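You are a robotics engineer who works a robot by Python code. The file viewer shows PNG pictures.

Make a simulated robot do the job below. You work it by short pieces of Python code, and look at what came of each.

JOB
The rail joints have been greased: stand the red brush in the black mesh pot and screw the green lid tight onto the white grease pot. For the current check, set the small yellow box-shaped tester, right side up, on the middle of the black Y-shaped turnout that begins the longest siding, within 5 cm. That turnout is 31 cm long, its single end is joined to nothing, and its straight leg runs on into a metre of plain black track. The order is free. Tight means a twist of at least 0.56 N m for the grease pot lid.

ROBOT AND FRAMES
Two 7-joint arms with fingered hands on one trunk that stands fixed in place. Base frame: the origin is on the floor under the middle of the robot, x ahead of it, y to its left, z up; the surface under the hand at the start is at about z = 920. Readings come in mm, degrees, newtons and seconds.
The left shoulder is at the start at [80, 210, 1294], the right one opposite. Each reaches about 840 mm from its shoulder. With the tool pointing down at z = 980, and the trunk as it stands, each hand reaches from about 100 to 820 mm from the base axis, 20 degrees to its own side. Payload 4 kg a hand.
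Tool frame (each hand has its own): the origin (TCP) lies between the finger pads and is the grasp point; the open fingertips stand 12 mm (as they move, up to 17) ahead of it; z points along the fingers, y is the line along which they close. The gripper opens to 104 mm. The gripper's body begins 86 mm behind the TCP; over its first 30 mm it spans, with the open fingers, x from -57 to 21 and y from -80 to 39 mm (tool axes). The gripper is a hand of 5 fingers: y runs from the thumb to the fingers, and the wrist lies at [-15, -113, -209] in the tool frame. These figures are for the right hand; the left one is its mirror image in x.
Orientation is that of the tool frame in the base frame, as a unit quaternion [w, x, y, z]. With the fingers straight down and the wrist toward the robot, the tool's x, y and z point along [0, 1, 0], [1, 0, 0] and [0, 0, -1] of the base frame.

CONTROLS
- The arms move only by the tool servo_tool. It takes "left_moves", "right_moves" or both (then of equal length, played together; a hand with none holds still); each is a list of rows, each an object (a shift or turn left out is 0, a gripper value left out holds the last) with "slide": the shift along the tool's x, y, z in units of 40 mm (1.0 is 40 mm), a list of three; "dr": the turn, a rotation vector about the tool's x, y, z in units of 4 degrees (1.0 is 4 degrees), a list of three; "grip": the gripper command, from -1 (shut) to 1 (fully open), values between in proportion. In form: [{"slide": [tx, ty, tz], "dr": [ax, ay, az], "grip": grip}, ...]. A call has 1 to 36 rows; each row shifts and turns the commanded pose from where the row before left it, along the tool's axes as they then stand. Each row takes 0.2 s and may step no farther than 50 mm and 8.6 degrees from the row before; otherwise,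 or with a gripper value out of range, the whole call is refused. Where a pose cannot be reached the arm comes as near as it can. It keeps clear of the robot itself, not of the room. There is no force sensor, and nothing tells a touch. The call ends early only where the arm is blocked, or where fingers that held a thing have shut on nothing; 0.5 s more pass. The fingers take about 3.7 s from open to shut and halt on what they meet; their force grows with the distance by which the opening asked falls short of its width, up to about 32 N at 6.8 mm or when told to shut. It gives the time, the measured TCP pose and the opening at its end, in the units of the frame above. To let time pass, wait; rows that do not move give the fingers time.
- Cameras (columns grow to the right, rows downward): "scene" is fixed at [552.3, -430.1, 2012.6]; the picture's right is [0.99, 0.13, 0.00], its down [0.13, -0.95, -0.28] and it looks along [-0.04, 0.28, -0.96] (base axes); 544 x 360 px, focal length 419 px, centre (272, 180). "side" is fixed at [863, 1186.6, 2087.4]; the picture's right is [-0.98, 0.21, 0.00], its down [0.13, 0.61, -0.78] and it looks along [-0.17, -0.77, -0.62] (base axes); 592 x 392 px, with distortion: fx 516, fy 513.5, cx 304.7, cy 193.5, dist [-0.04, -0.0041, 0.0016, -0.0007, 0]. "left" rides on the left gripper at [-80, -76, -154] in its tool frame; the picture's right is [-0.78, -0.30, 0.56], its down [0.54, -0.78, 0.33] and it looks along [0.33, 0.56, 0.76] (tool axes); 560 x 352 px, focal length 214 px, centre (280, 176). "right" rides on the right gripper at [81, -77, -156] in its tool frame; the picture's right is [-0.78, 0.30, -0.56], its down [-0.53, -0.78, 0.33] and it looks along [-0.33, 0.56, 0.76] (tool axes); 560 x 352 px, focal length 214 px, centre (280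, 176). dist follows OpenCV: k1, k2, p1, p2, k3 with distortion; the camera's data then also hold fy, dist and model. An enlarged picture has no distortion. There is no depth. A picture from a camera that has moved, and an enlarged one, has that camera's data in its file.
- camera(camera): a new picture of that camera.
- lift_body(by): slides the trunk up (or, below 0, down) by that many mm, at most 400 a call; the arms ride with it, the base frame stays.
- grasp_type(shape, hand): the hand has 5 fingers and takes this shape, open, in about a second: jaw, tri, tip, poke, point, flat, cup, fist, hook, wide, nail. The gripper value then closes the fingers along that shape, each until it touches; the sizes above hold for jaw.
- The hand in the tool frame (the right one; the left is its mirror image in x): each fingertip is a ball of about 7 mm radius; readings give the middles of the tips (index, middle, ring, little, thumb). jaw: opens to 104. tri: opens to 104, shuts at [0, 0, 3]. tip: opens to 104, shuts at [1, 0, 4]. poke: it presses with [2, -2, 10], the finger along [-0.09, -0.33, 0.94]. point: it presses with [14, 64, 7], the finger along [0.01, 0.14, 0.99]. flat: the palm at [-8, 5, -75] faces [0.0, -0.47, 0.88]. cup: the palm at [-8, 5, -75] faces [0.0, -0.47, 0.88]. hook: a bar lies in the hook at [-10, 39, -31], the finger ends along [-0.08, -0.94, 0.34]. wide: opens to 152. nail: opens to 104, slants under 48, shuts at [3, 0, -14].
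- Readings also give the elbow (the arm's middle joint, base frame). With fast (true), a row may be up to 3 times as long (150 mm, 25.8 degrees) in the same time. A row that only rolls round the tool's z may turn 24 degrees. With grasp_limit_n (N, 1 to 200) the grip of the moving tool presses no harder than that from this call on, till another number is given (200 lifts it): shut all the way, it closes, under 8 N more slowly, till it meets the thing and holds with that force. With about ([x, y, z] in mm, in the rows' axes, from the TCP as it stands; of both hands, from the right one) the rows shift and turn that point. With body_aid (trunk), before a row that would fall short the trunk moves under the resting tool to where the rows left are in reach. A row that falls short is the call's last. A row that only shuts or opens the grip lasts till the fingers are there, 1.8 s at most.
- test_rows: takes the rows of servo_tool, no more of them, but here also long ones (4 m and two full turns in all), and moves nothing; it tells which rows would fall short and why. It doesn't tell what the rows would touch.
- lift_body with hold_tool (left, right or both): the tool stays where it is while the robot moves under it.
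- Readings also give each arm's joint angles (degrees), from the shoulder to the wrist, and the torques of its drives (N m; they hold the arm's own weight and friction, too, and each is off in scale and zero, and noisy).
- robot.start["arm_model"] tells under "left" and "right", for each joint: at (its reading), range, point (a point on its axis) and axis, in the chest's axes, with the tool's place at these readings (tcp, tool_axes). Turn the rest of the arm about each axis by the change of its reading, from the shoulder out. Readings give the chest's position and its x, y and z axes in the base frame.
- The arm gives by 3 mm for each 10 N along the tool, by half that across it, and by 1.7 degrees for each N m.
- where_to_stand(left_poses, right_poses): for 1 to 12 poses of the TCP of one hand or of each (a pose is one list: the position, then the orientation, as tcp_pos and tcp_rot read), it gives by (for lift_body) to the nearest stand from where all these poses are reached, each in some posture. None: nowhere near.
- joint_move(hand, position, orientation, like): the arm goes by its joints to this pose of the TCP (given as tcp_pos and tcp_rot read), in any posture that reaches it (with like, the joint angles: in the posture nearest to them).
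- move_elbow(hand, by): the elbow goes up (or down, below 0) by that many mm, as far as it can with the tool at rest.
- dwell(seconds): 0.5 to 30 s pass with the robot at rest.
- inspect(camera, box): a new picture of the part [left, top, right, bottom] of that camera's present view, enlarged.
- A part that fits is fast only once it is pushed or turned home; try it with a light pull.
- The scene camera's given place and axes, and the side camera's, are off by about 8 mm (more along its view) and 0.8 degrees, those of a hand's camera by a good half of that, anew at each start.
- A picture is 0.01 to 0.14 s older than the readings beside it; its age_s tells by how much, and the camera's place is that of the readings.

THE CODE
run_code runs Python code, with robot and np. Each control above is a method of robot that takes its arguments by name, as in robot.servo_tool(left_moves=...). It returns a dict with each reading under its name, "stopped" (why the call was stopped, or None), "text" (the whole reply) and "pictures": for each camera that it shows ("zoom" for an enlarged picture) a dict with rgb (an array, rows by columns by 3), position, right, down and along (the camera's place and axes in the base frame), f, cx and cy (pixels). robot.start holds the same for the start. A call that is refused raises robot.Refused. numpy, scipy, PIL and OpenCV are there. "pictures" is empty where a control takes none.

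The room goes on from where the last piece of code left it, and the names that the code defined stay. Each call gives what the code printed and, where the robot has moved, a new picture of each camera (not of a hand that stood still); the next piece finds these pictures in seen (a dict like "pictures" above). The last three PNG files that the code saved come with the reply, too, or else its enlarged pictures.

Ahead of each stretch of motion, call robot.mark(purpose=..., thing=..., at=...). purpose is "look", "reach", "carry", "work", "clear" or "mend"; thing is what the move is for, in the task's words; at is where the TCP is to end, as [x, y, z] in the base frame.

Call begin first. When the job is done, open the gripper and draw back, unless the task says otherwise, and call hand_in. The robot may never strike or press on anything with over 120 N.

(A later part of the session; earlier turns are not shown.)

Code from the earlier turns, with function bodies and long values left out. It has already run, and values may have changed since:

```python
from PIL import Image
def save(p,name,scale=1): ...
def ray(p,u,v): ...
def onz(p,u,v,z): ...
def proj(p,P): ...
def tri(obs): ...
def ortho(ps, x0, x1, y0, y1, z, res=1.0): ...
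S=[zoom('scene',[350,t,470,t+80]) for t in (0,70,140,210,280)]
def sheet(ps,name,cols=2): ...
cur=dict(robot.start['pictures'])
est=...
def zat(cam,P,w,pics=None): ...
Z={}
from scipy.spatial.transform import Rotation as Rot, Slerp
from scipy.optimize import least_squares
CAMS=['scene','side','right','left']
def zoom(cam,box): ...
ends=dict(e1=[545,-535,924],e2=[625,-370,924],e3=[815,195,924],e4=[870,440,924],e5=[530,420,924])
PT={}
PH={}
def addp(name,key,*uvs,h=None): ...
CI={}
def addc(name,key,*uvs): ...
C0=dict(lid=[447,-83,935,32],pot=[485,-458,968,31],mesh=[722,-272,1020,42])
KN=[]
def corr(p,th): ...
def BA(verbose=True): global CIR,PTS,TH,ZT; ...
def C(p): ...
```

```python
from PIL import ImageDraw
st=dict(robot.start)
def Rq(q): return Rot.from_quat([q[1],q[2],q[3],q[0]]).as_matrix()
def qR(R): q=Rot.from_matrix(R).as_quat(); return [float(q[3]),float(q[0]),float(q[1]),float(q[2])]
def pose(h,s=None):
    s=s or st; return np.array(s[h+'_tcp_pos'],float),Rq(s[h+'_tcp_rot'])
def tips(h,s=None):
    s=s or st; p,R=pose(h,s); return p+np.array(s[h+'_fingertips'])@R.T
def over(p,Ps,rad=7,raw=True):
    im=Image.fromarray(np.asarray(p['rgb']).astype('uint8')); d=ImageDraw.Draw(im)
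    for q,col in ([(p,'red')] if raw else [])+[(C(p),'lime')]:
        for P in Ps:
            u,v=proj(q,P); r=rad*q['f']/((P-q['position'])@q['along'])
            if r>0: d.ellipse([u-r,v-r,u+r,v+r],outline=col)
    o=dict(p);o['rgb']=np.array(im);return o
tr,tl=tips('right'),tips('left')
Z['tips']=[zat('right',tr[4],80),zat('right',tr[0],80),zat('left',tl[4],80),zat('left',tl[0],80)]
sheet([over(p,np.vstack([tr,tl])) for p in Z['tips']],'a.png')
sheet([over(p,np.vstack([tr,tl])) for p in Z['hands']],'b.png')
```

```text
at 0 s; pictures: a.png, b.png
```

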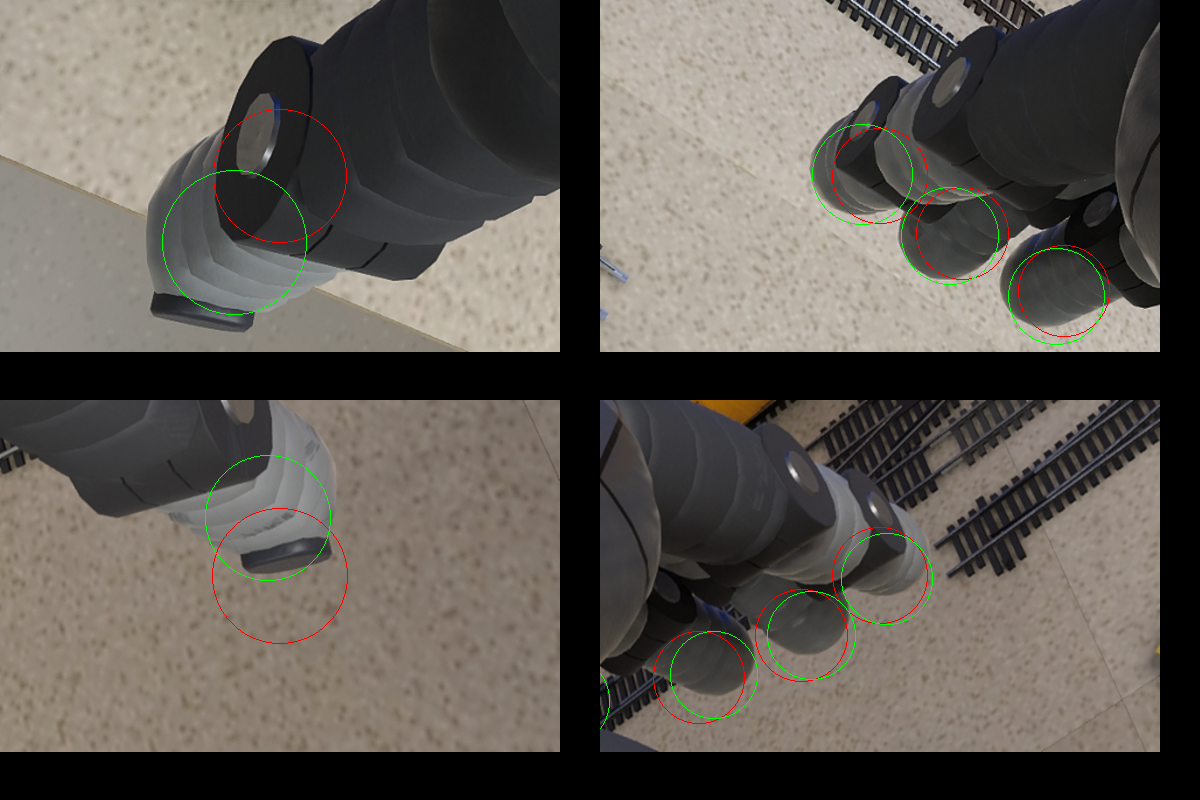

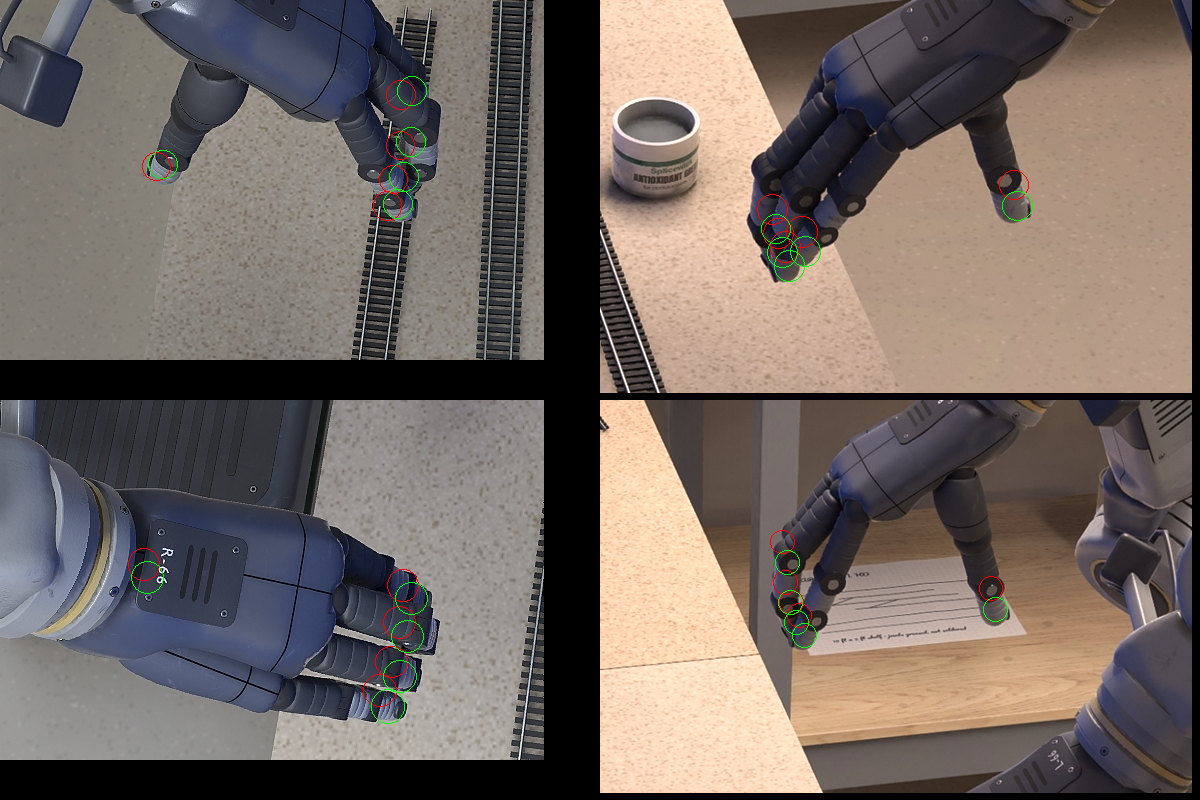

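```python
def addk(key,uv,P,s):
    u,v=uv; i=int(u//600)+2*int(v//400); KN.append((Z[key][i],u%600,v%400,np.array(P),s))
nomR=np.array([[6,59,3],[-11,59,4],[-28,60,0],[-43,57,-19],[0,-59.5,2]],float); nomL=nomR*[-1,1,1]
pr,Rr=pose('right');pl,Rl=pose('left')
trn=pr+nomR@Rr.T; tln=pl+nomL@Rl.T
addk('tips',(224,243),trn[4],.8);addk('tips',(862,168),trn[0],.8);addk('tips',(949,232),trn[1],.8);addk('tips',(1056,277),trn[2],.8)
addk('tips',(872,502),tln[4],.8);addk('tips',(878,576),tln[0],.8);addk('tips',(803,608),tln[1],.8);addk('tips',(707,650),tln[2],.8)
KN[4]=(Z['tips'][2],272,102,tln[4],.8)
addk('hands',(163,168),tln[4],1);addk('hands',(1014,206),tln[4],1);addk('hands',(995,611),trn[4],1);addk('hands',(403,206),tln[0],1.2)
import inspect as _i
src=_i.getsource(BA) if False else None
def BA(verbose=True,names=None):
    global TH,PTS,CIR,ZT
    pn=list(PT);cn=list(CI)
    x0=np.concatenate([TH[c] for c in CAMS]+[[ZT]]+[tri([(C(p),u,v) for p,u,v in PT[n]])[0] for n in pn]+[CIR.get(n,C0[n]) for n in cn])
    lab=[]
    def f(x):
        th={c:x[6*i:6*i+6] for i,c in enumerate(CAMS)}; zt=x[24]; cache={}; lab.clear()
        def cp(p):
            if id(p) not in cache: cache[id(p)]=corr(p,th[p['cam']])
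            return cache[id(p)]
        r=[(zt-920)/3]
        for c in CAMS:
            s=[5,5,14,.5,.5,.5] if c in('scene','side') else [3,3,9,.3,.3,.3]
            r+=list(th[c]/s)
        lab.extend(['prior']*25)
        k=25
        for n in pn:
            P=x[k:k+3];k+=3
            for p,u,v in PT[n]:
                q=cp(p); d=(P-q['position'])@q['along']
                r+=list((proj(q,P)-[u,v])*d/q['f']/0.6); lab.extend([n+p['cam']]*2)
            if n in PH: r.append((P[2]-zt-PH[n][0])/PH[n][1]); lab.append(n+'h')
        for n in cn:
            c=x[k:k+4];k+=4
            for p,u,v in CI[n]:
                P=onz(cp(p),u,v,c[2]); r.append((np.linalg.norm(P[:2]-c[:2])-c[3])/0.8); lab.append(n+p['cam'])
        for j,(p,u,v,P,s) in enumerate(KN):
            q=cp(p); d=(P-q['position'])@q['along']; r+=list((proj(q,P)-[u,v])*d/q['f']/s); lab.extend(['K%d'%j]*2)
        return np.array(r)
    s=least_squares(f,x0,loss='soft_l1',f_scale=2,max_nfev=40); x=s.x
    sd=np.sqrt(np.diag(np.linalg.inv(s.jac.T@s.jac)))
    TH={c:x[6*i:6*i+6] for i,c in enumerate(CAMS)}; ZT=x[24]
    PTS={n:x[25+3*i:28+3*i] for i,n in enumerate(pn)}; k=25+3*len(pn)
    CIR={n:x[k+4*i:k+4*i+4] for i,n in enumerate(cn)}
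    if verbose:
        print('rms %.2f'%np.sqrt(np.mean(s.fun**2)),[(lab[i],round(s.fun[i],1)) for i in np.argsort(-np.abs(s.fun))[:5]],'table %.1f +- %.1f'%(ZT,sd[24]))
        for c in TH: print(c,TH[c].round(2))
        for i,n in enumerate(pn):
            if names is None or n in names: print(n,PTS[n].round(1),sd[25+3*i:28+3*i].round(1))
        for i,n in enumerate(cn): print(n,CIR[n].round(1),sd[k+4*i:k+4*i+4].round(1))
BA()
AM=robot.start['arm_model']
def fk(h,q,s=None,dz=0):
    s=s or st; m=AM[h]; R=np.eye(3);t=np.zeros(3);P=[];A=[]
    for i in range(7):
        a=np.array(m['axis'][i]);a/=np.linalg.norm(a);p=np.array(m['point'][i])
        P.append(R@p+t);A.append(R@a)
        an=np.radians(q[i]-m['at'][i]);K=np.array([[0,-a[2],a[1]],[a[2],0,-a[0]],[-a[1],a[0],0]])
        Ri=np.eye(3)+np.sin(an)*K+(1-np.cos(an))*K@K
        t=t+R@(p-Ri@p);R=R@Ri
    Cx=np.array(s['chest axes']).T;c=np.array(s['chest position'])+[0,0,dz]
    return c+Cx@(R@np.array(m['tcp'])+t),Cx@R@np.array(m['tool_axes']).T,c+np.array(P)@Cx.T,np.array(A)@Cx.T
for h in ('left','right'):
    p,R,P,A=fk(h,st[h+'_joint angles']);print(p.round(1),P.round(0),np.linalg.norm(P[3]-P[1]),np.linalg.norm(P[5]-P[3]))
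```

```text
rms 0.55 [('K5', np.float64(-3.5)), ('K7', np.float64(2.6)), ('K6', np.float64(2.3)), ('prior', np.float64(-1.4)), ('prior', np.float64(1.3))] table 919.0 +- 1.6
scene [-1.58 -3.21 14.88  0.04 -0.29  0.13]
side [-1.35  0.19 -3.73  0.35  0.05 -0.43]
right [ 2.23  0.22 11.68 -0.17  0.19 -0.34]
left [ -0.21   3.67 -12.66   0.31   0.17  -0.34]
tBL [698.6 120.3 934.9] [1.3 1.  1.6]
tBR [673.6 103.2 934.9] [1.2 1.  1.6]
tTR [691.6  76.9 934.5] [1.3 0.9 1.6]
tTL [716.7  93.8 934.6] [1.3 1.  1.6]
tBRl [672.7 104.2 919.5] [1.3 1.  1.6]
tTRl [691.6  76.6 919. ] [1.3 1.  1.7]
cross [698.4 144.5 919.2] [1.3 1.1 1.6]
btip [518.1  35.2 922.4] [1.  0.7 1.5]
bfer [486.3  35.1 923.1] [1.  0.8 1.6]
bend [353.6  35.  921.6] [1.  0.8 1.7]
e1a [ 529.6 -525.5  923. ] [1.3 1.6 1.8]
e1b [ 547.3 -525.4  923.2] [1.2 1.6 1.8]
e1c [ 523.7 -516.5  921.2] [1.2 1.5 1.7]
e2a [ 611.7 -380.   922. ] [1.2 1.1 1.7]
e2b [ 629.3 -380.8  921.5] [1.3 1.1 1.7]
e2c [ 635.9 -367.3  921.3] [1.3 1.1 1.7]
e3a [798.3 194.  922.6] [1.6 1.3 1.7]
e3b [816.1 194.4 922.7] [1.6 1.3 1.7]
lid [440.7 -80.  930.1  32. ] [0.9 0.6 1.5 0.2]
pot [ 478.4 -450.8  962.9   29. ] [1.  1.3 1.6 0.3]
mesh [ 713.3 -273.4 1016.7   40.7] [1.3 0.8 1.5 0.3]
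[ 485.2   79.5 1259.3] [[  81.  211. 1364.]
 [  81.  211. 1294.]
 [ 164.  245. 1297.]
 [ 353.  338. 1293.]
 [ 346.  257. 1347.]
 [ 372.   95. 1469.]
 [ 414.   95. 1413.]] 300.55759646135016 300.60689630264926
[ 419.1 -321.6 1233.9] [[  81. -209. 1364.]
 [  81. -209. 1294.]
 [ 120. -285. 1268.]
 [ 199. -466. 1193.]
 [ 225. -414. 1273.]
 [ 306. -337. 1443.]
 [ 348. -336. 1387.]] 300.7054713543121 300.6918240821167
at 0 s; pictures: none, as the robot has not moved
```

```python
def Rdown(yaw,tilt=0,pitch=0):
    # yaw: base direction of tool y (thumb->fingers); tilt about tool y; pitch about tool x
    a=np.radians(yaw); y=np.array([np.cos(a),np.sin(a),0]); z=np.array([0,0,-1.]); x=np.cross(y,z)
    return np.stack([x,y,z],1)@Rot.from_euler('y',tilt,degrees=True).as_matrix()@Rot.from_euler('x',pitch,degrees=True).as_matrix()
def ik(h,p,R,q0,dz=0,it=80,marg=3):
    lo,hi=np.array(AM[h]['range']).T; lo=lo+marg;hi=hi-marg
    q=np.clip(np.array(q0,float),lo,hi)
    for _ in range(it):
        pp,RR,P,A=fk(h,q,dz=dz)
        e=np.concatenate([p-pp,200*Rot.from_matrix(R@RR.T).as_rotvec()])
        if np.linalg.norm(e)<.3: break
        J=np.vstack([np.cross(A,pp-P).T,200*A.T]); w=np.ones(7)
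        for k in range(3):
            Jw=J*w; dq=np.degrees(Jw.T@np.linalg.solve(Jw@Jw.T+100*np.eye(6),e))
            b=((q<=lo)&(dq<0))|((q>=hi)&(dq>0))
            if not b.any(): break
            w[b]=0
        dq*=min(1,15/max(np.abs(dq).max(),1e-9)); q=np.clip(q+dq,lo,hi)
    return q,np.linalg.norm(e)
def sweep(h,p,yaws,dz,q0=None):
    q=q0 if q0 is not None else st[h+'_joint angles']; out=[]
    for y in yaws:
        q2,e=ik(h,np.array(p,float),Rdown(y),q,dz)
        if e>1: break
        q=q2;out.append((y,q.round(0),fk(h,q,dz=dz)[2][3].round(0)))
    return out
for h,p in (('right',[478,-451,962]),('left',[450,-200,962]),('left',[450,-100,962])):
    for dz in (60,0,-60,-120):
        a=sweep(h,p,range(0,271,10),dz);b=sweep(h,p,range(0,-271,-10),dz)
        print(h,p,dz,a[-1] if a else None,b[-1] if b else None)
# left hand holding the pot in place
for dz in (0,-60,-120):
  for nm,R in (('index up',Rdown(0,-60)),('index up45',Rdown(0,-45)),('index down',Rdown(-118,60)),('index down',Rdown(-100,70))):
    q,e=ik('left',np.array([478,-451,938.]),R,st['left_joint angles'],dz,200)
    print(dz,nm,R[:,2].round(2),R[:,0].round(2),q.round(0),round(e,1),fk('left',q,dz=dz)[2][[3,5]].round(0).tolist())
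```

```text
right [478, -451, 962] 60 (110, array([  42.,   70.,  -64.,    9.,   83., -104., -144.]), array([ 278., -407., 1243.])) (-190, array([  24.,   69.,   35.,    7.,  -45., -110.,  162.]), array([ 337., -309., 1233.]))
right [478, -451, 962] 0 (140, array([  37.,   80., -110.,   12.,  117., -112., -165.]), array([ 305., -404., 1249.])) (-200, array([  19.,   80.,  103.,   17., -109., -112.,  163.]), array([ 366., -288., 1244.]))
right [478, -451, 962] -60 (140, array([  39.,   91., -136.,   21.,  145., -112., -163.]), array([ 305., -407., 1255.])) (-200, array([  18.,   91.,  126.,   24., -135., -112.,  161.]), array([ 371., -285., 1250.]))
right [478, -451, 962] -120 (120, array([  47.,   97., -123.,   27.,  145., -112., -141.]), array([ 271., -437., 1222.])) (-180, array([  35.,  104., -140.,   36.,  132., -112.,  167.]), array([ 308., -386., 1259.]))
left [450, -200, 962] 60 (50, array([-55.,  70., -71.,  10.,  35., -91., 119.]), array([ 258.,   -7., 1248.])) (-130, array([-30.,  71., -76.,  12., 111., -76., -98.]), array([ 334.,   87., 1249.]))
left [450, -200, 962] 0 (60, array([-56.,  77., -70.,   6.,  38., -99., 122.]), array([ 257.,  -21., 1220.])) (-140, array([ -33.,   77.,  -74.,    8.,  109.,  -87., -104.]), array([ 336.,   70., 1220.]))
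left [450, -200, 962] -60 (60, array([ -51.,   81.,  -71.,   17.,   39., -109.,  123.]), array([ 280.,   -7., 1181.])) (-140, array([-28.,  81., -70.,  18., 105., -90., -95.]), array([ 349.,   89., 1179.]))
left [450, -200, 962] -120 (60, array([ -50.,   90.,  -90.,   19.,   59., -112.,  123.]), array([ 290.,   -4., 1172.])) (-140, array([-27.,  85., -65.,  21., 102., -95., -90.]), array([ 354.,   90., 1141.]))
left [450, -100, 962] 60 (100, array([ -45.,   70.,  -55.,    9.,   35., -108.,  152.]), array([ 288.,   27., 1238.])) (-160, array([ -23.,   72.,  -91.,   16.,  117.,  -93., -125.]), array([ 352.,  120., 1261.]))
left [450, -100, 962] 0 (110, array([ -40.,   80., -105.,   14.,   92., -112.,  163.]), array([ 319.,   35., 1246.])) (-180, array([ -30.,   78.,  -88.,    9.,  110., -107., -140.]), array([ 345.,   83., 1231.]))
left [450, -100, 962] -60 (110, array([ -39.,   92., -134.,   22.,  123., -112.,  164.]), array([ 322.,   34., 1256.])) (-190, array([ -32.,   88., -136.,   11.,  154., -112., -148.]), array([ 343.,   64., 1238.]))
left [450, -100, 962] -120 (100, array([ -39.,  102., -140.,   31.,  127., -112.,  157.]), array([ 315.,   40., 1251.])) (-180, array([ -24.,   94., -112.,   21.,  138., -112., -132.]), array([ 361.,  105., 1200.]))
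0 index up [ 0.   -0.87 -0.5 ] [ 0.    0.5  -0.87] [-57.  63. -62.   5. -30. -11. 166.] 14.5 [[241.0, 1.0, 1151.0], [358.0, -251.0, 1037.0]]
0 index up45 [ 0.   -0.71 -0.71] [ 0.    0.71 -0.71] [-58.  68. -70.   5.  20. -21. 117.] 19.7 [[243.0, -12.0, 1175.0], [356.0, -273.0, 1077.0]]
0 index down [ 0.76 -0.41 -0.5 ] [ 0.44 -0.23  0.87] [-56.  67. -93.   5.  -0.   7.  17.] 15.5 [[253.0, -6.0, 1178.0], [369.0, -257.0, 1060.0]]
0 index down [ 0.93 -0.16 -0.34] [ 0.34 -0.06  0.94] [ -63.   66. -125.    5.    1.  -18.   52.] 26.7 [[223.0, -29.0, 1182.0], [308.0, -278.0, 1037.0]]
-60 index up [ 0.   -0.87 -0.5 ] [ 0.    0.5  -0.87] [-52.  66. -61.  16.  -6. -18. 139.] 0.0 [[261.0, 11.0, 1101.0], [365.0, -262.0, 1030.0]]
-60 index up45 [ 0.   -0.71 -0.71] [ 0.    0.71 -0.71] [-58.  74. -66.   5.  26. -27. 106.] 1.8 [[246.0, -22.0, 1141.0], [364.0, -290.0, 1075.0]]
-60 index down [ 0.76 -0.41 -0.5 ] [ 0.44 -0.23  0.87] [ -54.   77. -140.   12.   33.    6.   32.] 0.2 [[264.0, -21.0, 1182.0], [378.0, -269.0, 1056.0]]
-60 index down [ 0.93 -0.16 -0.34] [ 0.34 -0.06  0.94] [ -64.   71. -115.    5.   10.  -19.   33.] 5.2 [[224.0, -36.0, 1142.0], [309.0, -300.0, 1025.0]]
-120 index up [ 0.   -0.87 -0.5 ] [ 0.    0.5  -0.87] [-46.  68. -62.  29.   6. -27. 126.] 0.2 [[285.0, 27.0, 1053.0], [365.0, -262.0, 1030.0]]
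-120 index up45 [ 0.   -0.71 -0.71] [ 0.    0.71 -0.71] [-52.  76. -66.  18.  27. -37. 104.] 0.3 [[272.0, -7.0, 1096.0], [364.0, -292.0, 1075.0]]
-120 index down [ 0.76 -0.41 -0.5 ] [ 0.44 -0.23  0.87] [ -51.   88. -144.   25.   15.    3.   54.] 0.3 [[280.0, -14.0, 1180.0], [378.0, -269.0, 1055.0]]
-120 index down [ 0.93 -0.16 -0.34] [ 0.34 -0.06  0.94] [ -57.   79. -113.   19.   17.  -26.   21.] 0.1 [[257.0, -27.0, 1122.0], [309.0, -306.0, 1024.0]]
at 0 s; pictures: none, as the robot has not moved
```

```python
for p in S: p['cam']='scene'
o=ortho([C(p) for p in S],760,880,-150,230,923,0.3)
im=Image.fromarray(o);d=ImageDraw.Draw(im)
for y in range(-150,231,50): d.line([((230-y)/.3,0),((230-y)/.3,12)],fill='red');d.text(((230-y)/.3+2,12),str(y),fill='red')
for x in range(760,881,10): d.line([(0,(880-x)/.3),(12,(880-x)/.3)],fill='red');d.text((14,(880-x)/.3-5),str(x),fill='red')
im.save('o1.png')
def upd(r):
    global st
    st={**st,**{k:v for k,v in r.items() if k!='pictures'}}
    return r
def show(hs=('left','right')):
    print('t',st['clock'],'stopped',st['stopped'],'chest',st['chest position'])
    for h in hs:
        print(h,st[h+'_tcp_pos'],st[h+'_tcp_rot'],'w',st[h+'_width'],st[h+'_shape'],'\n tips',st[h+'_fingertips'],'\n q',st[h+'_joint angles'],'tq',st[h+'_joint torques'],'elbow',st[h+'_elbow'])
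robot.mark(purpose='reach',thing='yellow tester',at=[695,98,931])
r=upd(robot.grasp_type(shape='tip',hand='left'));print(r['text'])
def pics(cams=CAMS):
    for c in cams:
        r=robot.camera(camera=c); cur[c]=r['pictures'][c]; cur[c]['cam']=c
pics()
Z['h2']=[zat('scene',[486,78,1276],130),zat('side',[486,78,1276],100),cur['left']]
sheet(Z['h2'],'hands.png')
```

```text
clock: 0.9
left_tcp_pos: [486.7, 78.1, 1256.8]
left_tcp_rot: [-0.002, 0.706, 0.708, -0.001]
left_width: 103.1
left_shape: tip
left_fingertips: [[-1.6, 58.6, 3.3], [9.5, -3.3, -43.4], [24.4, -7.8, -50.4], [37.3, -9.3, -56.0], [0.9, -59.0, 2.1]]
left_joint angles: [21.9, 92.3, -52.6, 99.0, 59.1, -113.6, 60.1]
left_joint torques: [-0.22, 12.69, 4.07, -0.42, -0.64, 0.35, -0.06]
left_elbow: [353.3, 333.7, 1292.0]
right_tcp_pos: [421.2, -322.6, 1232.6]
right_tcp_rot: [-0.001, 0.708, 0.707, 0.0]
right_width: 103.7
right_shape: jaw
right_fingertips: [[6.4, 58.5, 2.5], [-10.2, 59.4, 3.1], [-28.2, 59.0, -0.5], [-42.9, 57.6, -19.2], [-0.2, -58.5, 1.9]]
right_joint angles: [62.8, 73.7, -34.8, 112.7, 67.3, -115.4, 24.9]
right_joint torques: [-0.07, 10.29, 4.17, 0.23, -0.29, 1.05, -0.16]
right_elbow: [199.9, -468.3, 1195.5]
trunk travel left (down, up): [-669.0, 171.0]
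chest position: [3.9, 0.4, 1293.7]
chest axes: [[1.0, 0.0, -0.0025], [0.0, 1.0, 0.0008], [0.0025, -0.0008, 1.0]]
at 1 s; pictures: scene, side, o1.png, hands.png
```

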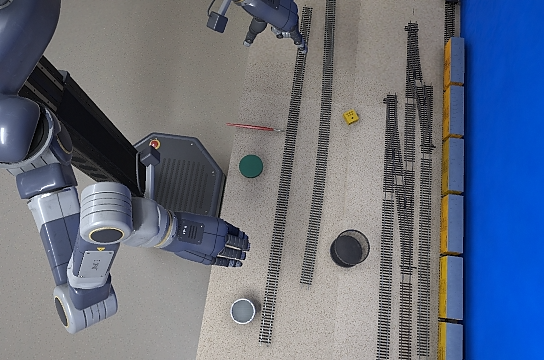

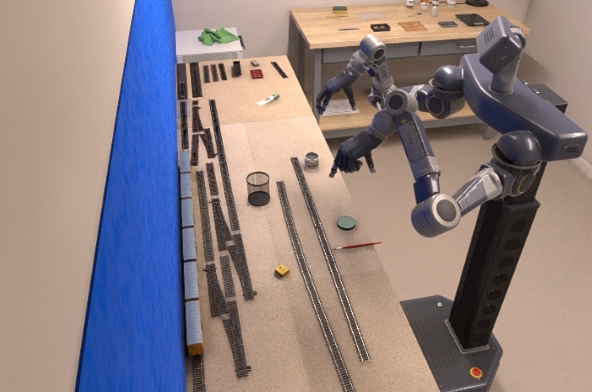

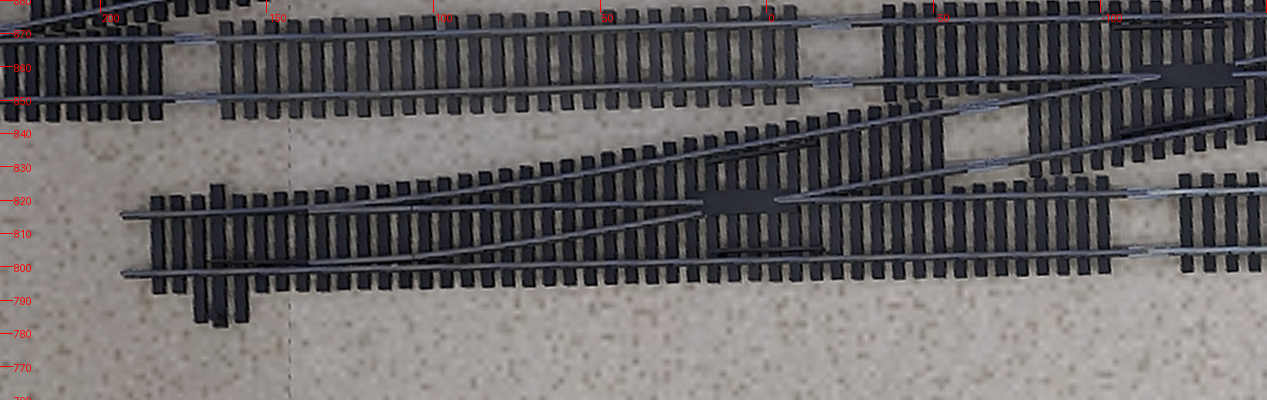

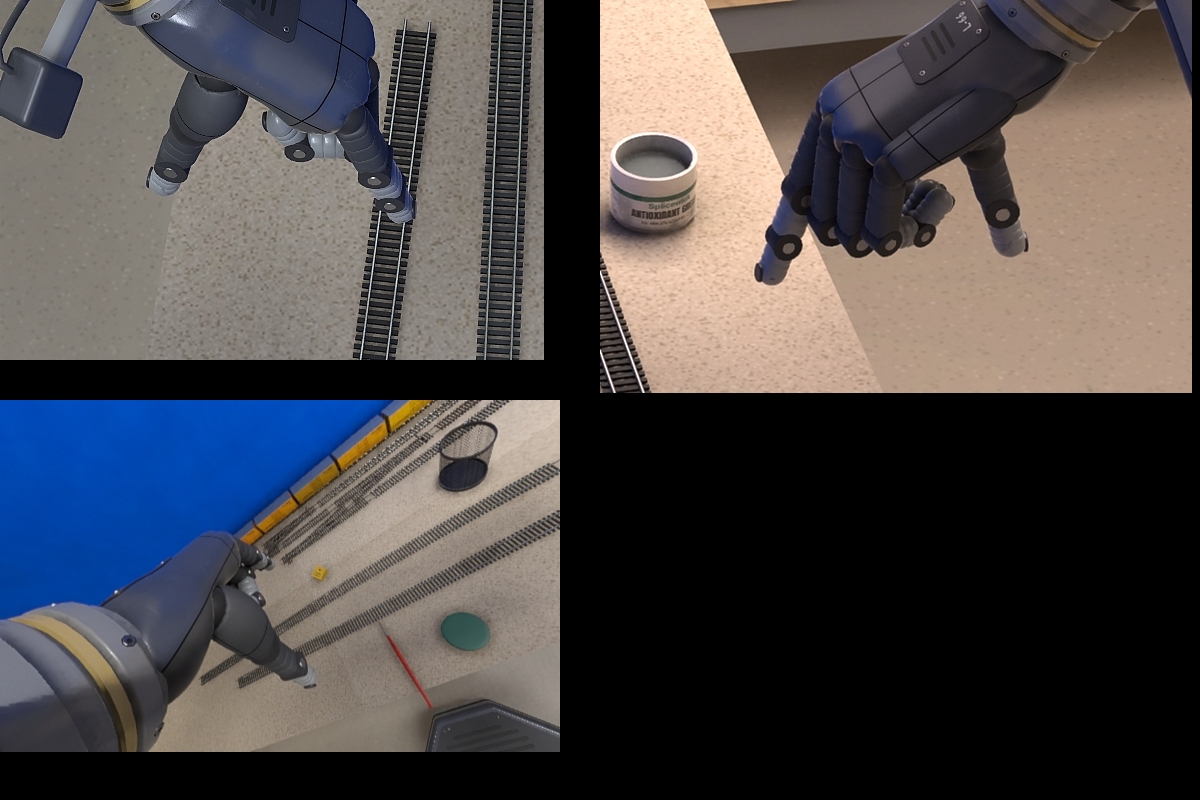

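```python
for dz in (0,-50,-80,-110):
    print('dz',dz)
    q=st['left_joint angles']
    for p,R in (([695,98.5,931],Rdown(-55.6,35)),([815.5,39.5,965],Rdown(-55.6,35)),([815.5,39.5,936],Rdown(-55.6,35)),([815.5,39.5,936],Rdown(-55.6,42))):
        q,e=ik('left',np.array(p,float),R,q,dz,200); print(' L',q.round(0),round(e,1))
    q=st['right_joint angles']
    for p,R in (([460,35,1000],Rdown(45,0)),([460,35,915],Rdown(90,0)),([460,35,1000],Rdown(90,0)),([560,-80,1100],Rdown(70,-35)),([713,-273,1150],Rdown(45,-70)),([713,-273,1040],Rdown(45,-70))):
        q,e=ik('right',np.array(p,float),R,q,dz,200); print(' R',q.round(0),round(e,1),R[:,2].round(2),R[:,0].round(2),fk('right',q,dz=dz)[2][[3,5]].round(0).tolist())
print(robot.where_to_stand(left_poses=[[695,98.5,931]+qR(Rdown(-55.6,38)),[815.5,39.5,936]+qR(Rdown(-55.6,38)),[478,-451,935]+qR(Rdown(-118,60))],right_poses=[[460,35,915]+qR(Rdown(90)),[478,-451,962]+qR(Rdown(100)),[478,-451,962]+qR(Rdown(0)),[478,-451,962]+qR(Rdown(-150))])['text'])
```

```text
dz 0
 L [ 22.  67. -93.  59.  40. -33.  -8.] 0.1
 L [-11.  75. -79.   5.  82. -24. -55.] 15.9
 L [-11.  72. -78.   5.  82. -21. -56.] 22.8
 L [-12.  71. -85.   5.  75. -16. -46.] 15.7
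 R [ 23.  51. -73. 100.  40. -74.  19.] 0.1 [ 0.  0. -1.] [-0.71  0.71  0.  ] [[284.0, -315.0, 1099.0], [390.0, -56.0, 1209.0]]
 R [ 22.  53. -78.  76.  77. -63. -47.] 0.0 [ 0.  0. -1.] [-1.  0.  0.] [[292.0, -316.0, 1109.0], [475.0, -79.0, 1124.0]]
 R [ 22.  61. -73.  83.  81. -71. -38.] 0.3 [ 0.  0. -1.] [-1.  0.  0.] [[314.0, -324.0, 1143.0], [475.0, -79.0, 1209.0]]
 R [ 39.  69. -75. 102.  51. -63. -23.] 0.0 [ 0.54 -0.2  -0.82] [-0.77  0.28 -0.57] [[284.0, -399.0, 1180.0], [420.0, -150.0, 1280.0]]
 R [ 42.  68. -77.  84.   7. -50. -16.] 0.1 [ 0.66 -0.66 -0.34] [-0.24  0.24 -0.94] [[272.0, -409.0, 1178.0], [497.0, -218.0, 1236.0]]
 R [ 42.  55. -81.  76. -12. -40.  -6.] 0.0 [ 0.66 -0.66 -0.34] [-0.24  0.24 -0.94] [[248.0, -386.0, 1118.0], [497.0, -218.0, 1126.0]]
dz -50
 L [ 24.  70. -89.  64.  44. -39. -11.] 0.0
 L [-11.  80. -74.   5.  77. -31. -54.] 7.1
 L [-11.  77. -74.   5.  77. -27. -55.] 11.7
 L [-12.  76. -80.   5.  71. -23. -48.] 3.3
 R [ 21.  58. -69. 102.  46. -80.  22.] 0.0 [ 0.  0. -1.] [-0.71  0.71  0.  ] [[308.0, -314.0, 1078.0], [390.0, -56.0, 1209.0]]
 R [ 22.  56. -74.  80.  77. -69. -42.] 0.0 [ 0.  0. -1.] [-1.  0.  0.] [[301.0, -318.0, 1072.0], [475.0, -79.0, 1124.0]]
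 R [ 20.  65. -68.  85.  83. -77. -34.] 0.2 [ 0.  0. -1.] [-1.  0.  0.] [[326.0, -320.0, 1110.0], [475.0, -79.0, 1209.0]]
 R [ 37.  74. -68. 102.  56. -70. -23.] 0.3 [ 0.54 -0.2  -0.82] [-0.77  0.28 -0.57] [[299.0, -394.0, 1153.0], [420.0, -150.0, 1280.0]]
 R [ 41.  74. -73.  85.  15. -54. -20.] 0.1 [ 0.66 -0.66 -0.34] [-0.24  0.24 -0.94] [[283.0, -413.0, 1156.0], [497.0, -218.0, 1236.0]]
 R [ 42.  60. -79.  80.  -3. -44. -11.] 0.0 [ 0.66 -0.66 -0.34] [-0.24  0.24 -0.94] [[259.0, -398.0, 1093.0], [497.0, -218.0, 1126.0]]
dz -80
 L [ 24.  73. -86.  67.  46. -43. -13.] 0.2
 L [-11.  82. -72.   5.  75. -34. -54.] 3.7
 L [-11.  80. -72.   5.  75. -31. -54.] 7.0
 L [-11.  78. -79.   9.  68. -27. -45.] 0.2
 R [ 19.  62. -66. 102.  49. -83.  23.] 0.0 [ 0.  0. -1.] [-0.71  0.71  0.  ] [[322.0, -312.0, 1067.0], [390.0, -56.0, 1209.0]]
 R [ 21.  58. -71.  82.  78. -73. -39.] 0.3 [ 0.  0. -1.] [-1.  0.  0.] [[308.0, -318.0, 1050.0], [475.0, -79.0, 1124.0]]
 R [ 19.  68. -64.  85.  84. -80. -32.] 0.1 [ 0.  0. -1.] [-1.  0.  0.] [[333.0, -316.0, 1091.0], [475.0, -79.0, 1209.0]]
 R [ 35.  77. -64. 101.  59. -73. -24.] 0.2 [ 0.54 -0.2  -0.82] [-0.77  0.28 -0.57] [[308.0, -390.0, 1138.0], [420.0, -150.0, 1280.0]]
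 R [ 41.  77. -71.  84.  19. -56. -22.] 0.1 [ 0.66 -0.66 -0.34] [-0.24  0.24 -0.94] [[289.0, -413.0, 1142.0], [497.0, -218.0, 1236.0]]
 R [ 42.  64. -78.  82.   2. -47. -14.] 0.0 [ 0.66 -0.66 -0.34] [-0.24  0.24 -0.94] [[265.0, -403.0, 1078.0], [497.0, -218.0, 1126.0]]
dz -110
 L [ 25.  75. -83.  68.  48. -47. -15.] 0.2
 L [-11.  85. -70.   5.  73. -38. -53.] 1.6
 L [-11.  82. -70.   5.  73. -35. -54.] 3.6
 L [ -8.  80. -79.  14.  64. -31. -40.] 0.2
 R [ 18.  67. -63. 102.  53. -86.  25.] 0.0 [ 0.  0. -1.] [-0.71  0.71  0.  ] [[334.0, -309.0, 1058.0], [390.0, -56.0, 1209.0]]
 R [ 20.  61. -68.  84.  79. -76. -37.] 0.1 [ 0.  0. -1.] [-1.  0.  0.] [[316.0, -316.0, 1030.0], [475.0, -79.0, 1124.0]]
 R [ 18.  70. -61.  85.  85. -83. -30.] 0.1 [ 0.  0. -1.] [-1.  0.  0.] [[341.0, -312.0, 1074.0], [475.0, -79.0, 1209.0]]
 R [ 33.  80. -60.  99.  62. -77. -24.] 0.1 [ 0.54 -0.2  -0.82] [-0.77  0.28 -0.57] [[316.0, -385.0, 1124.0], [420.0, -150.0, 1280.0]]
 R [ 40.  81. -68.  84.  23. -58. -25.] 0.0 [ 0.66 -0.66 -0.34] [-0.24  0.24 -0.94] [[295.0, -413.0, 1129.0], [497.0, -218.0, 1236.0]]
 R [ 42.  67. -76.  84.   7. -50. -17.] 0.0 [ 0.66 -0.66 -0.34] [-0.24  0.24 -0.94] [[272.0, -407.0, 1063.0], [497.0, -218.0, 1126.0]]
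by: None
at 1 s; pictures: scene, side
```

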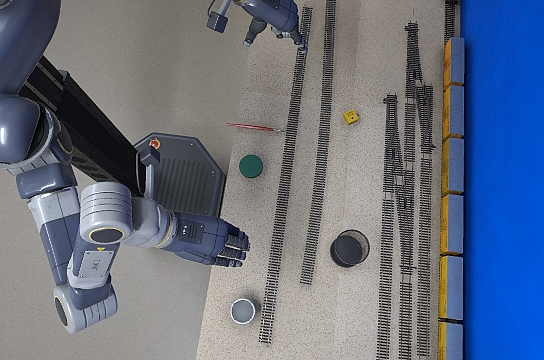

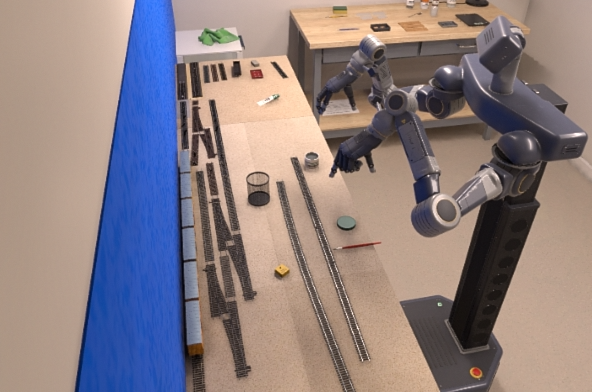

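```python
def wts(h,*PR): return robot.where_to_stand(**{h+'_poses':[[float(a) for a in p]+qR(R) for p,R in PR]})['text']
for t in (35,42,48):
  for yw in (-55.6,-62): print('place',yw,t,wts('left',([815.5,39.5,936],Rdown(yw,t))))
for nm,R in (('up30',Rdown(0,-60)),('up45',Rdown(-4,-45)),('up20',Rdown(0,-70)),('dn30',Rdown(-116,60)),('dn20',Rdown(-118,70)),('dn20b',Rdown(-105,70)),('dn10',Rdown(-105,80))): print(nm,wts('left',([478,-451,935],R)))
for y in (130,100,60,0,-60,-120,-150,-180): print(y,wts('right',([478,-451,962],Rdown(y))))
print(wts('right',([460,35,915],Rdown(90))))
```

```text
place -55.6 35 by: None
place -62 35 by: None
place -55.6 42 by: None
place -62 42 by: None
place -55.6 48 by: None
place -62 48 by: None
up30 by: -200.0
up45 by: None
up20 by: -200.0
dn30 by: None
dn20 by: None
dn20b by: None
dn10 by: -200.0
130 by: None
100 by: -100.0
60 by: -100.0
0 by: 0.0
-60 by: 0.0
-120 by: 0.0
-150 by: -100.0
-180 by: -100.0
by: 0.0
at 1 s; pictures: scene, side
```

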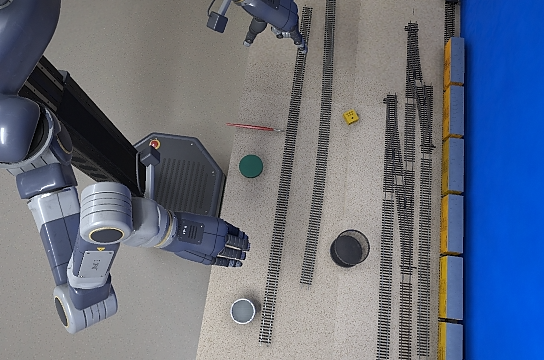

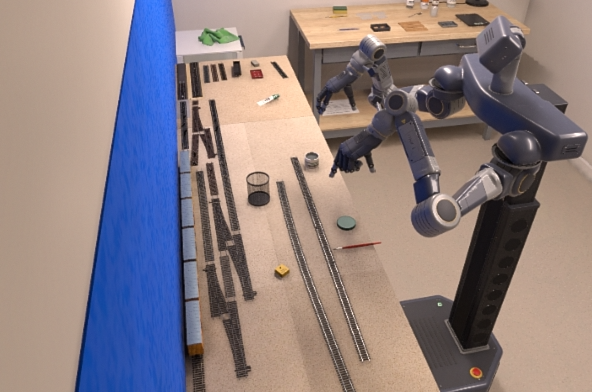

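```python
def torows(p0,R0,seq):
    rows=[]
    for p,R,g in seq:
        row={'slide':[float(a) for a in R0.T@(p-p0)/40],'dr':[float(a) for a in np.degrees(Rot.from_matrix(R0.T@R).as_rotvec())/4]}
        if g is not None: row['grip']=float(g)
        rows.append(row);p0,R0=p,R
    return rows
def test(h,seq):
    p0,R0=pose(h)
    return robot.test_rows(**{h+'_moves':torows(p0,R0,[(np.array(p,float),R,None) for p,R,*_ in seq])})['text']
def wrist(h,p,R): return np.array(p)+R@np.array([15 if h=='left' else -15,-113,-209])
for x in (770,785,800,815):
    R=Rdown(-62,45);p=[x,39.5,936]
    print(x,np.linalg.norm(wrist('left',p,R)-[81,211,1294]).round(),test('left',[([695,98.5,960],Rdown(-55.6,45)),(p,R)]))
```

```text
770 569.0 every row is in reach
left fingertips at the last pose, as now bent (base frame): [[799.0, -12.0, 936.0], [748.0, 30.0, 975.0], [751.0, 38.0, 992.0], [754.0, 41.0, 1004.0], [744.0, 92.0, 937.0]]
785 582.0 every row is in reach
left fingertips at the last pose, as now bent (base frame): [[814.0, -12.0, 936.0], [763.0, 30.0, 976.0], [766.0, 38.0, 992.0], [769.0, 41.0, 1005.0], [759.0, 92.0, 937.0]]
800 596.0 every row is in reach
left fingertips at the last pose, as now bent (base frame): [[829.0, -12.0, 936.0], [778.0, 30.0, 975.0], [781.0, 38.0, 992.0], [784.0, 41.0, 1004.0], [774.0, 92.0, 937.0]]
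815 610.0 left hand would fall short: row 2 (row 2: joint 4 at its end (1 is at the shoulder); short by 10.0 mm and 0.0 degrees; the last pose is in reach with the trunk moved by -50.0 mm; with body_aid the robot looks for a place from which the rows are in reach)
left fingertips at the last pose, as now bent (base frame): [[844.0, -12.0, 936.0], [793.0, 30.0, 976.0], [796.0, 38.0, 992.0], [799.0, 41.0, 1005.0], [789.0, 92.0, 937.0]]
at 1 s; pictures: scene, side
```

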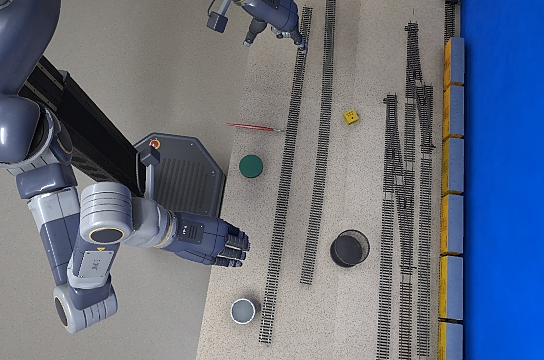

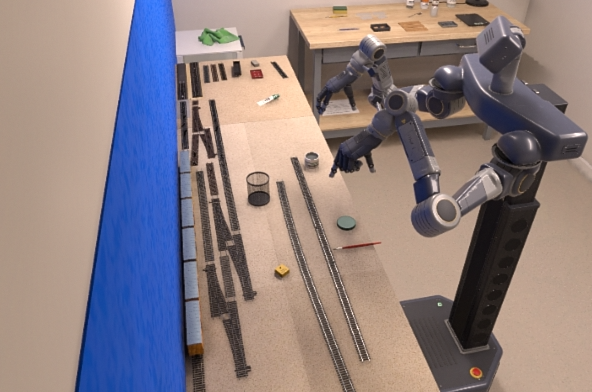

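```python
from scipy.interpolate import PchipInterpolator
CMD={}
def G(w): return float(np.clip(w/104*2-1,-1,1))
def plan(p0,R0,wps,v=40,w=7.5,n=None,ease=True):
    P=np.array([p0]+[np.array(a[0],float) for a in wps]);Rs=Rot.from_matrix([R0]+[a[1] for a in wps])
    seg=[max(np.linalg.norm(P[i+1]-P[i])/v,np.degrees((Rs[i].inv()*Rs[i+1]).magnitude())/w,1e-3) for i in range(len(wps))]
    T=np.concatenate([[0],np.cumsum(seg)]); fp=PchipInterpolator(T,P); sl=Slerp(T,Rs)
    N=n or max(1,int(np.ceil(T[-1]))+(2 if ease and T[-1]>2 else 0))
    while True:
        k=np.arange(N); wt=np.minimum(1,np.minimum(k+1,N-k)/3.) if ease else np.ones(N)
        t=np.clip(np.cumsum(wt)/wt.sum()*T[-1],0,T[-1])
        ps=fp(t);RR=sl(t).as_matrix()
        rows=torows(p0,R0,[(a,b,None) for a,b in zip(ps,RR)])
        if n or max(np.linalg.norm(r['slide']) for r in rows)*40<min(49,v*1.25): break
        N+=1
    return [(a,b,None) for a,b in zip(ps,RR)]
def cmd(h): return CMD.get(h) or pose(h)
def withgrip(seq,g,at=0): 
    seq=list(seq); seq[at]=(seq[at][0],seq[at][1],g); return seq
def play(dry=False,**kw):
    seqs={h:kw.pop(h) for h in ('left','right') if h in kw}
    args={h+'_moves':torows(*cmd(h),s) for h,s in seqs.items()}
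    t=robot.test_rows(**args)['text']
    if dry or not t.startswith('every row is in reach'):
        print('rows',[len(a) for a in args.values()],t); 
        if not dry: raise RuntimeError('not in reach')
        return
    r=upd(robot.servo_tool(**args,**kw))
    for h,s in seqs.items():
        CMD[h]=(s[-1][0],s[-1][1]); p,R=pose(h)
        print(h,'rows',len(s),'at',p,'err',(p-s[-1][0]).round(1),np.degrees(Rot.from_matrix(R@s[-1][1].T).as_rotvec()).round(2),'w',st[h+'_width'])
    if r['stopped']:
        print('STOPPED',r['stopped']); CMD.clear(); raise RuntimeError(r['text'])
    return r
def go(h,wps,g=None,v=40,w=7.5,dry=False,**kw):
    s=plan(*cmd(h),wps,v,w)
    if g is not None: s=withgrip(s,g)
    return play(dry=dry,**{h:s},**kw)
def grip(h,g,n=1,**kw):
    p,R=cmd(h); return play(**{h:[(p,R,g)]*n},**kw)
robot.mark(purpose='reach',thing='yellow tester',at=[695,98,931])
upd(robot.lift_body(by=-110)); show()
RT=Rdown(-55.6,45)
go('left',[([690,95,975],RT)],g=G(62))
show(['left'])
pics()
Z['t2']=[zat('left',[695,98,930],130),zat('left',tips('left')[4],100),zat('scene',[695,98,950],90),zat('side',[695,98,950],90)]
sheet(Z['t2'],'t2.png')
```

```text
t 2.8 stopped None chest [2.6, 0.2, 1183.9]
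left [486.4, 77.6, 1148.0] [-0.002, 0.706, 0.708, 0.0] w 104.0 tip 
 tips [[-0.8, 58.4, 1.1], [9.2, -3.3, -47.1], [25.6, -7.0, -54.4], [36.4, -9.0, -61.7], [-0.3, -60.0, 1.8]] 
 q [21.9, 92.2, -52.5, 99.1, 59.1, -113.6, 60.2] tq [-0.12, 12.11, 4.22, -0.62, -0.72, 0.38, -0.07] elbow [351.8, 338.4, 1185.0]
right [422.3, -323.8, 1123.6] [-0.001, 0.708, 0.707, 0.0] w 103.7 jaw 
 tips [[6.4, 58.5, 2.5], [-10.2, 59.4, 3.1], [-28.2, 59.0, -0.5], [-42.9, 57.6, -19.2], [-0.2, -58.5, 1.9]] 
 q [62.8, 73.7, -34.8, 112.7, 67.2, -115.4, 24.9] tq [0.4, 9.94, 3.87, 0.28, -0.4, 1.18, -0.12] elbow [197.7, -467.9, 1084.0]
left rows 12 at [694.   94.4 974.1] err [ 4.  -0.6 -0.9] [-0.19  0.02 -0.22] w 61.1
t 5.7 stopped None chest [3.1, 0.2, 1184.1]
left [694.0, 94.4, 974.1] [-0.111, 0.883, 0.272, 0.365] w 61.1 tip 
 tips [[-0.4, 38.5, 4.1], [9.2, -3.3, -47.1], [25.6, -7.0, -54.4], [37.7, -7.7, -61.8], [0.0, -39.3, 2.9]] 
 q [25.9, 81.7, -89.7, 76.5, 38.7, -48.1, -2.9] tq [0.19, 15.51, 5.53, 1.28, -0.49, 0.6, -0.06] elbow [338.0, 356.3, 1140.7]
at 6 s; pictures: scene, right, left, side, t2.png
```

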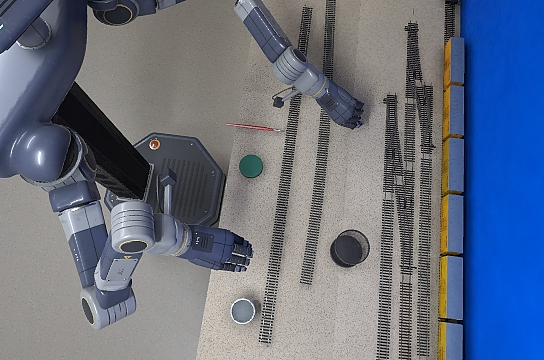

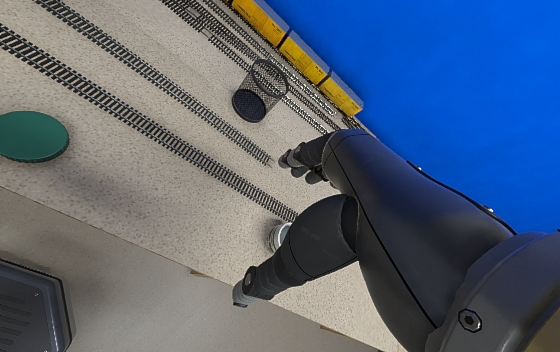

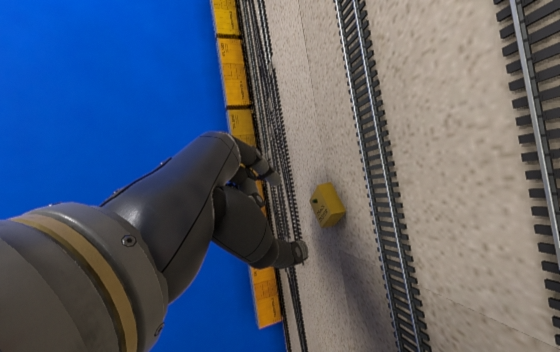

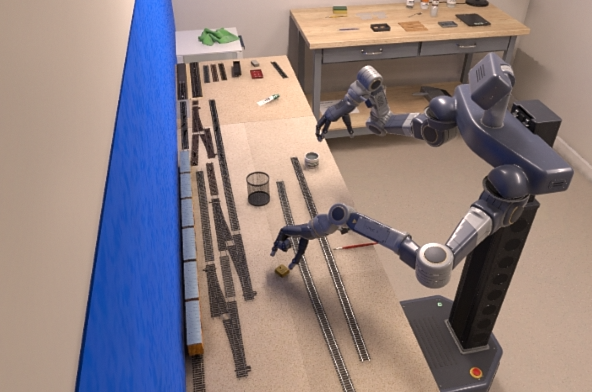

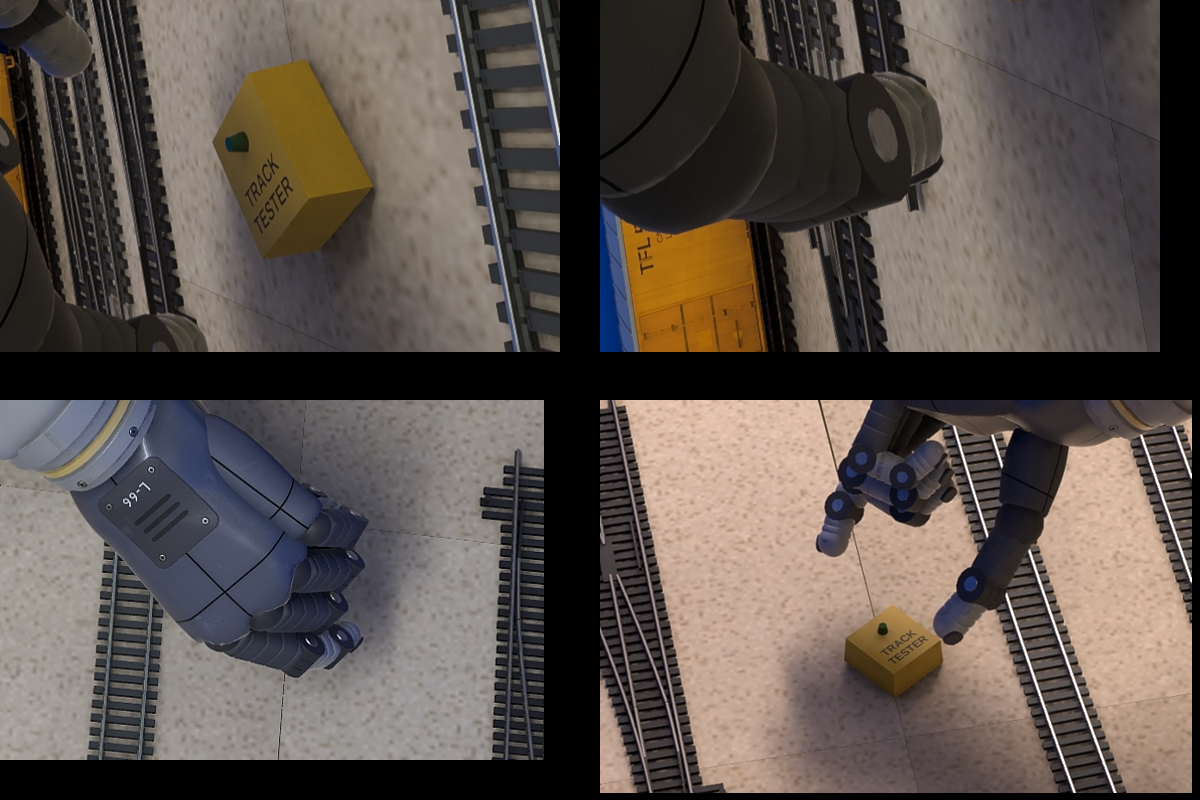

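```python
addp('tBL','t2',(263,257));addp('tBR','t2',(306,200));addp('tTR','t2',(249,73));addp('tTL','t2',(213,141));addp('tBRl','t2',(373,187));addp('tTRl','t2',(306,60))
tl=tips('left');addk('t2',(834,541),tl[0],1.2);addk('t2',(950,625),tl[4],1.2)
BA(names=['tBL','tBR','tTR','tTL','tBRl','tTRl','btip','bend','e3a'])
print(fk('left',st['left_joint angles'])[0],pose('left')[0])
r=robot.camera(camera='left');print(r['left_tcp_pos'],r['pictures']['left']['position'],pose('left')[0]+pose('left')[1]@[-80,-76,-154])
```

```text
rms 0.59 [('K5', np.float64(-3.1)), ('K7', np.float64(3.0)), ('K6', np.float64(2.7)), ('K13', np.float64(-2.2)), ('K12', np.float64(-1.5))] table 918.1 +- 0.7
scene [-0.45 -3.13 14.36  0.04 -0.36  0.13]
side [-2.12  0.15 -5.56  0.33  0.08 -0.5 ]
right [ 2.35  0.03 11.78 -0.23  0.14 -0.39]
left [ -0.93   2.78 -12.32   0.16   0.26  -0.29]
tBL [698.4 120.6 933.8] [0.8 0.6 0.7]
tBR [673.4 103.7 934. ] [0.8 0.6 0.7]
tTR [691.4  77.3 933.5] [0.8 0.5 0.7]
tTL [716.6  94.1 933.5] [0.9 0.6 0.7]
tBRl [672.5 104.6 918.6] [0.8 0.6 0.7]
tTRl [691.4  76.8 918.2] [0.9 0.6 0.8]
btip [517.8  35.4 921.8] [0.7 0.6 0.9]
bend [353.   35.2 921.1] [0.7 0.7 1.2]
e3a [798.2 194.4 921.5] [1.  0.8 0.8]
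lid [440.3 -79.9 929.6  32. ] [0.6 0.6 0.9 0.2]
pot [ 478.3 -451.2  962.1   29. ] [0.9 1.  0.9 0.2]
mesh [ 713.4 -273.4 1015.8   40.8] [0.9 0.7 0.9 0.3]
[690.43870669  96.99241479 976.76718515] [694.   94.4 974.1]
Traceback (most recent call last):
  File "code16", line 6, in <module>
    r=robot.camera(camera='left');print(r['left_tcp_pos'],r['pictures']['left']['position'],pose('left')[0]+pose('left')[1]@[-80,-76,-154])
                                        ~^^^^^^^^^^^^^^^^
KeyError: 'left_tcp_pos'
at 6 s; pictures: none, as the robot has not moved
```

```python
def cmd(h): return pose(h)
robot.mark(purpose='reach',thing='yellow tester',at=[692.7,97.4,931.3])
go('left',[([692.7,97.4,931.3],RT)],v=18)
grip('left',-1,grasp_limit_n=10)
show(['left']);print(tips('left'))
pics()
Z['t3']=[zat('left',[695,98,930],150),zat('side',[695,98,935],70)]
sheet(Z['t3'],'t2.png')
```

```text
left rows 5 at [689.8  95.2 933.3] err [-2.9 -2.2  2. ] [-0.    0.04  0.24] w 61.1
left rows 1 at [689.8  95.3 933.2] err [ 0.   0.1 -0.1] [0. 0. 0.] w 29.5
t 9.8 stopped None chest [3.0, 0.3, 1183.7]
left [689.8, 95.3, 933.2] [-0.114, 0.882, 0.275, 0.365] w 29.5 tip 
 tips [[-0.6, 18.6, 3.2], [9.3, -2.7, -52.4], [24.4, -6.8, -60.2], [36.2, -7.9, -65.4], [0.3, -24.5, 3.3]] 
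 q [25.8, 77.1, -92.5, 75.6, 32.1, -45.7, 1.1] tq [-0.34, 14.98, 5.61, 1.36, -0.6, 0.49, 0.0] elbow [333.5, 354.8, 1117.7]
[[ 701.88400132   81.04247917  930.50555908]
 [ 663.21988957   80.19810576  976.84596797]
 [ 665.14642968   86.50591056  993.03732498]
 [ 668.36841273   90.06409454 1005.05598348]
 [ 677.96588715  116.90356062  931.08577633]]
at 10 s; pictures: scene, left, side, t2.png
```

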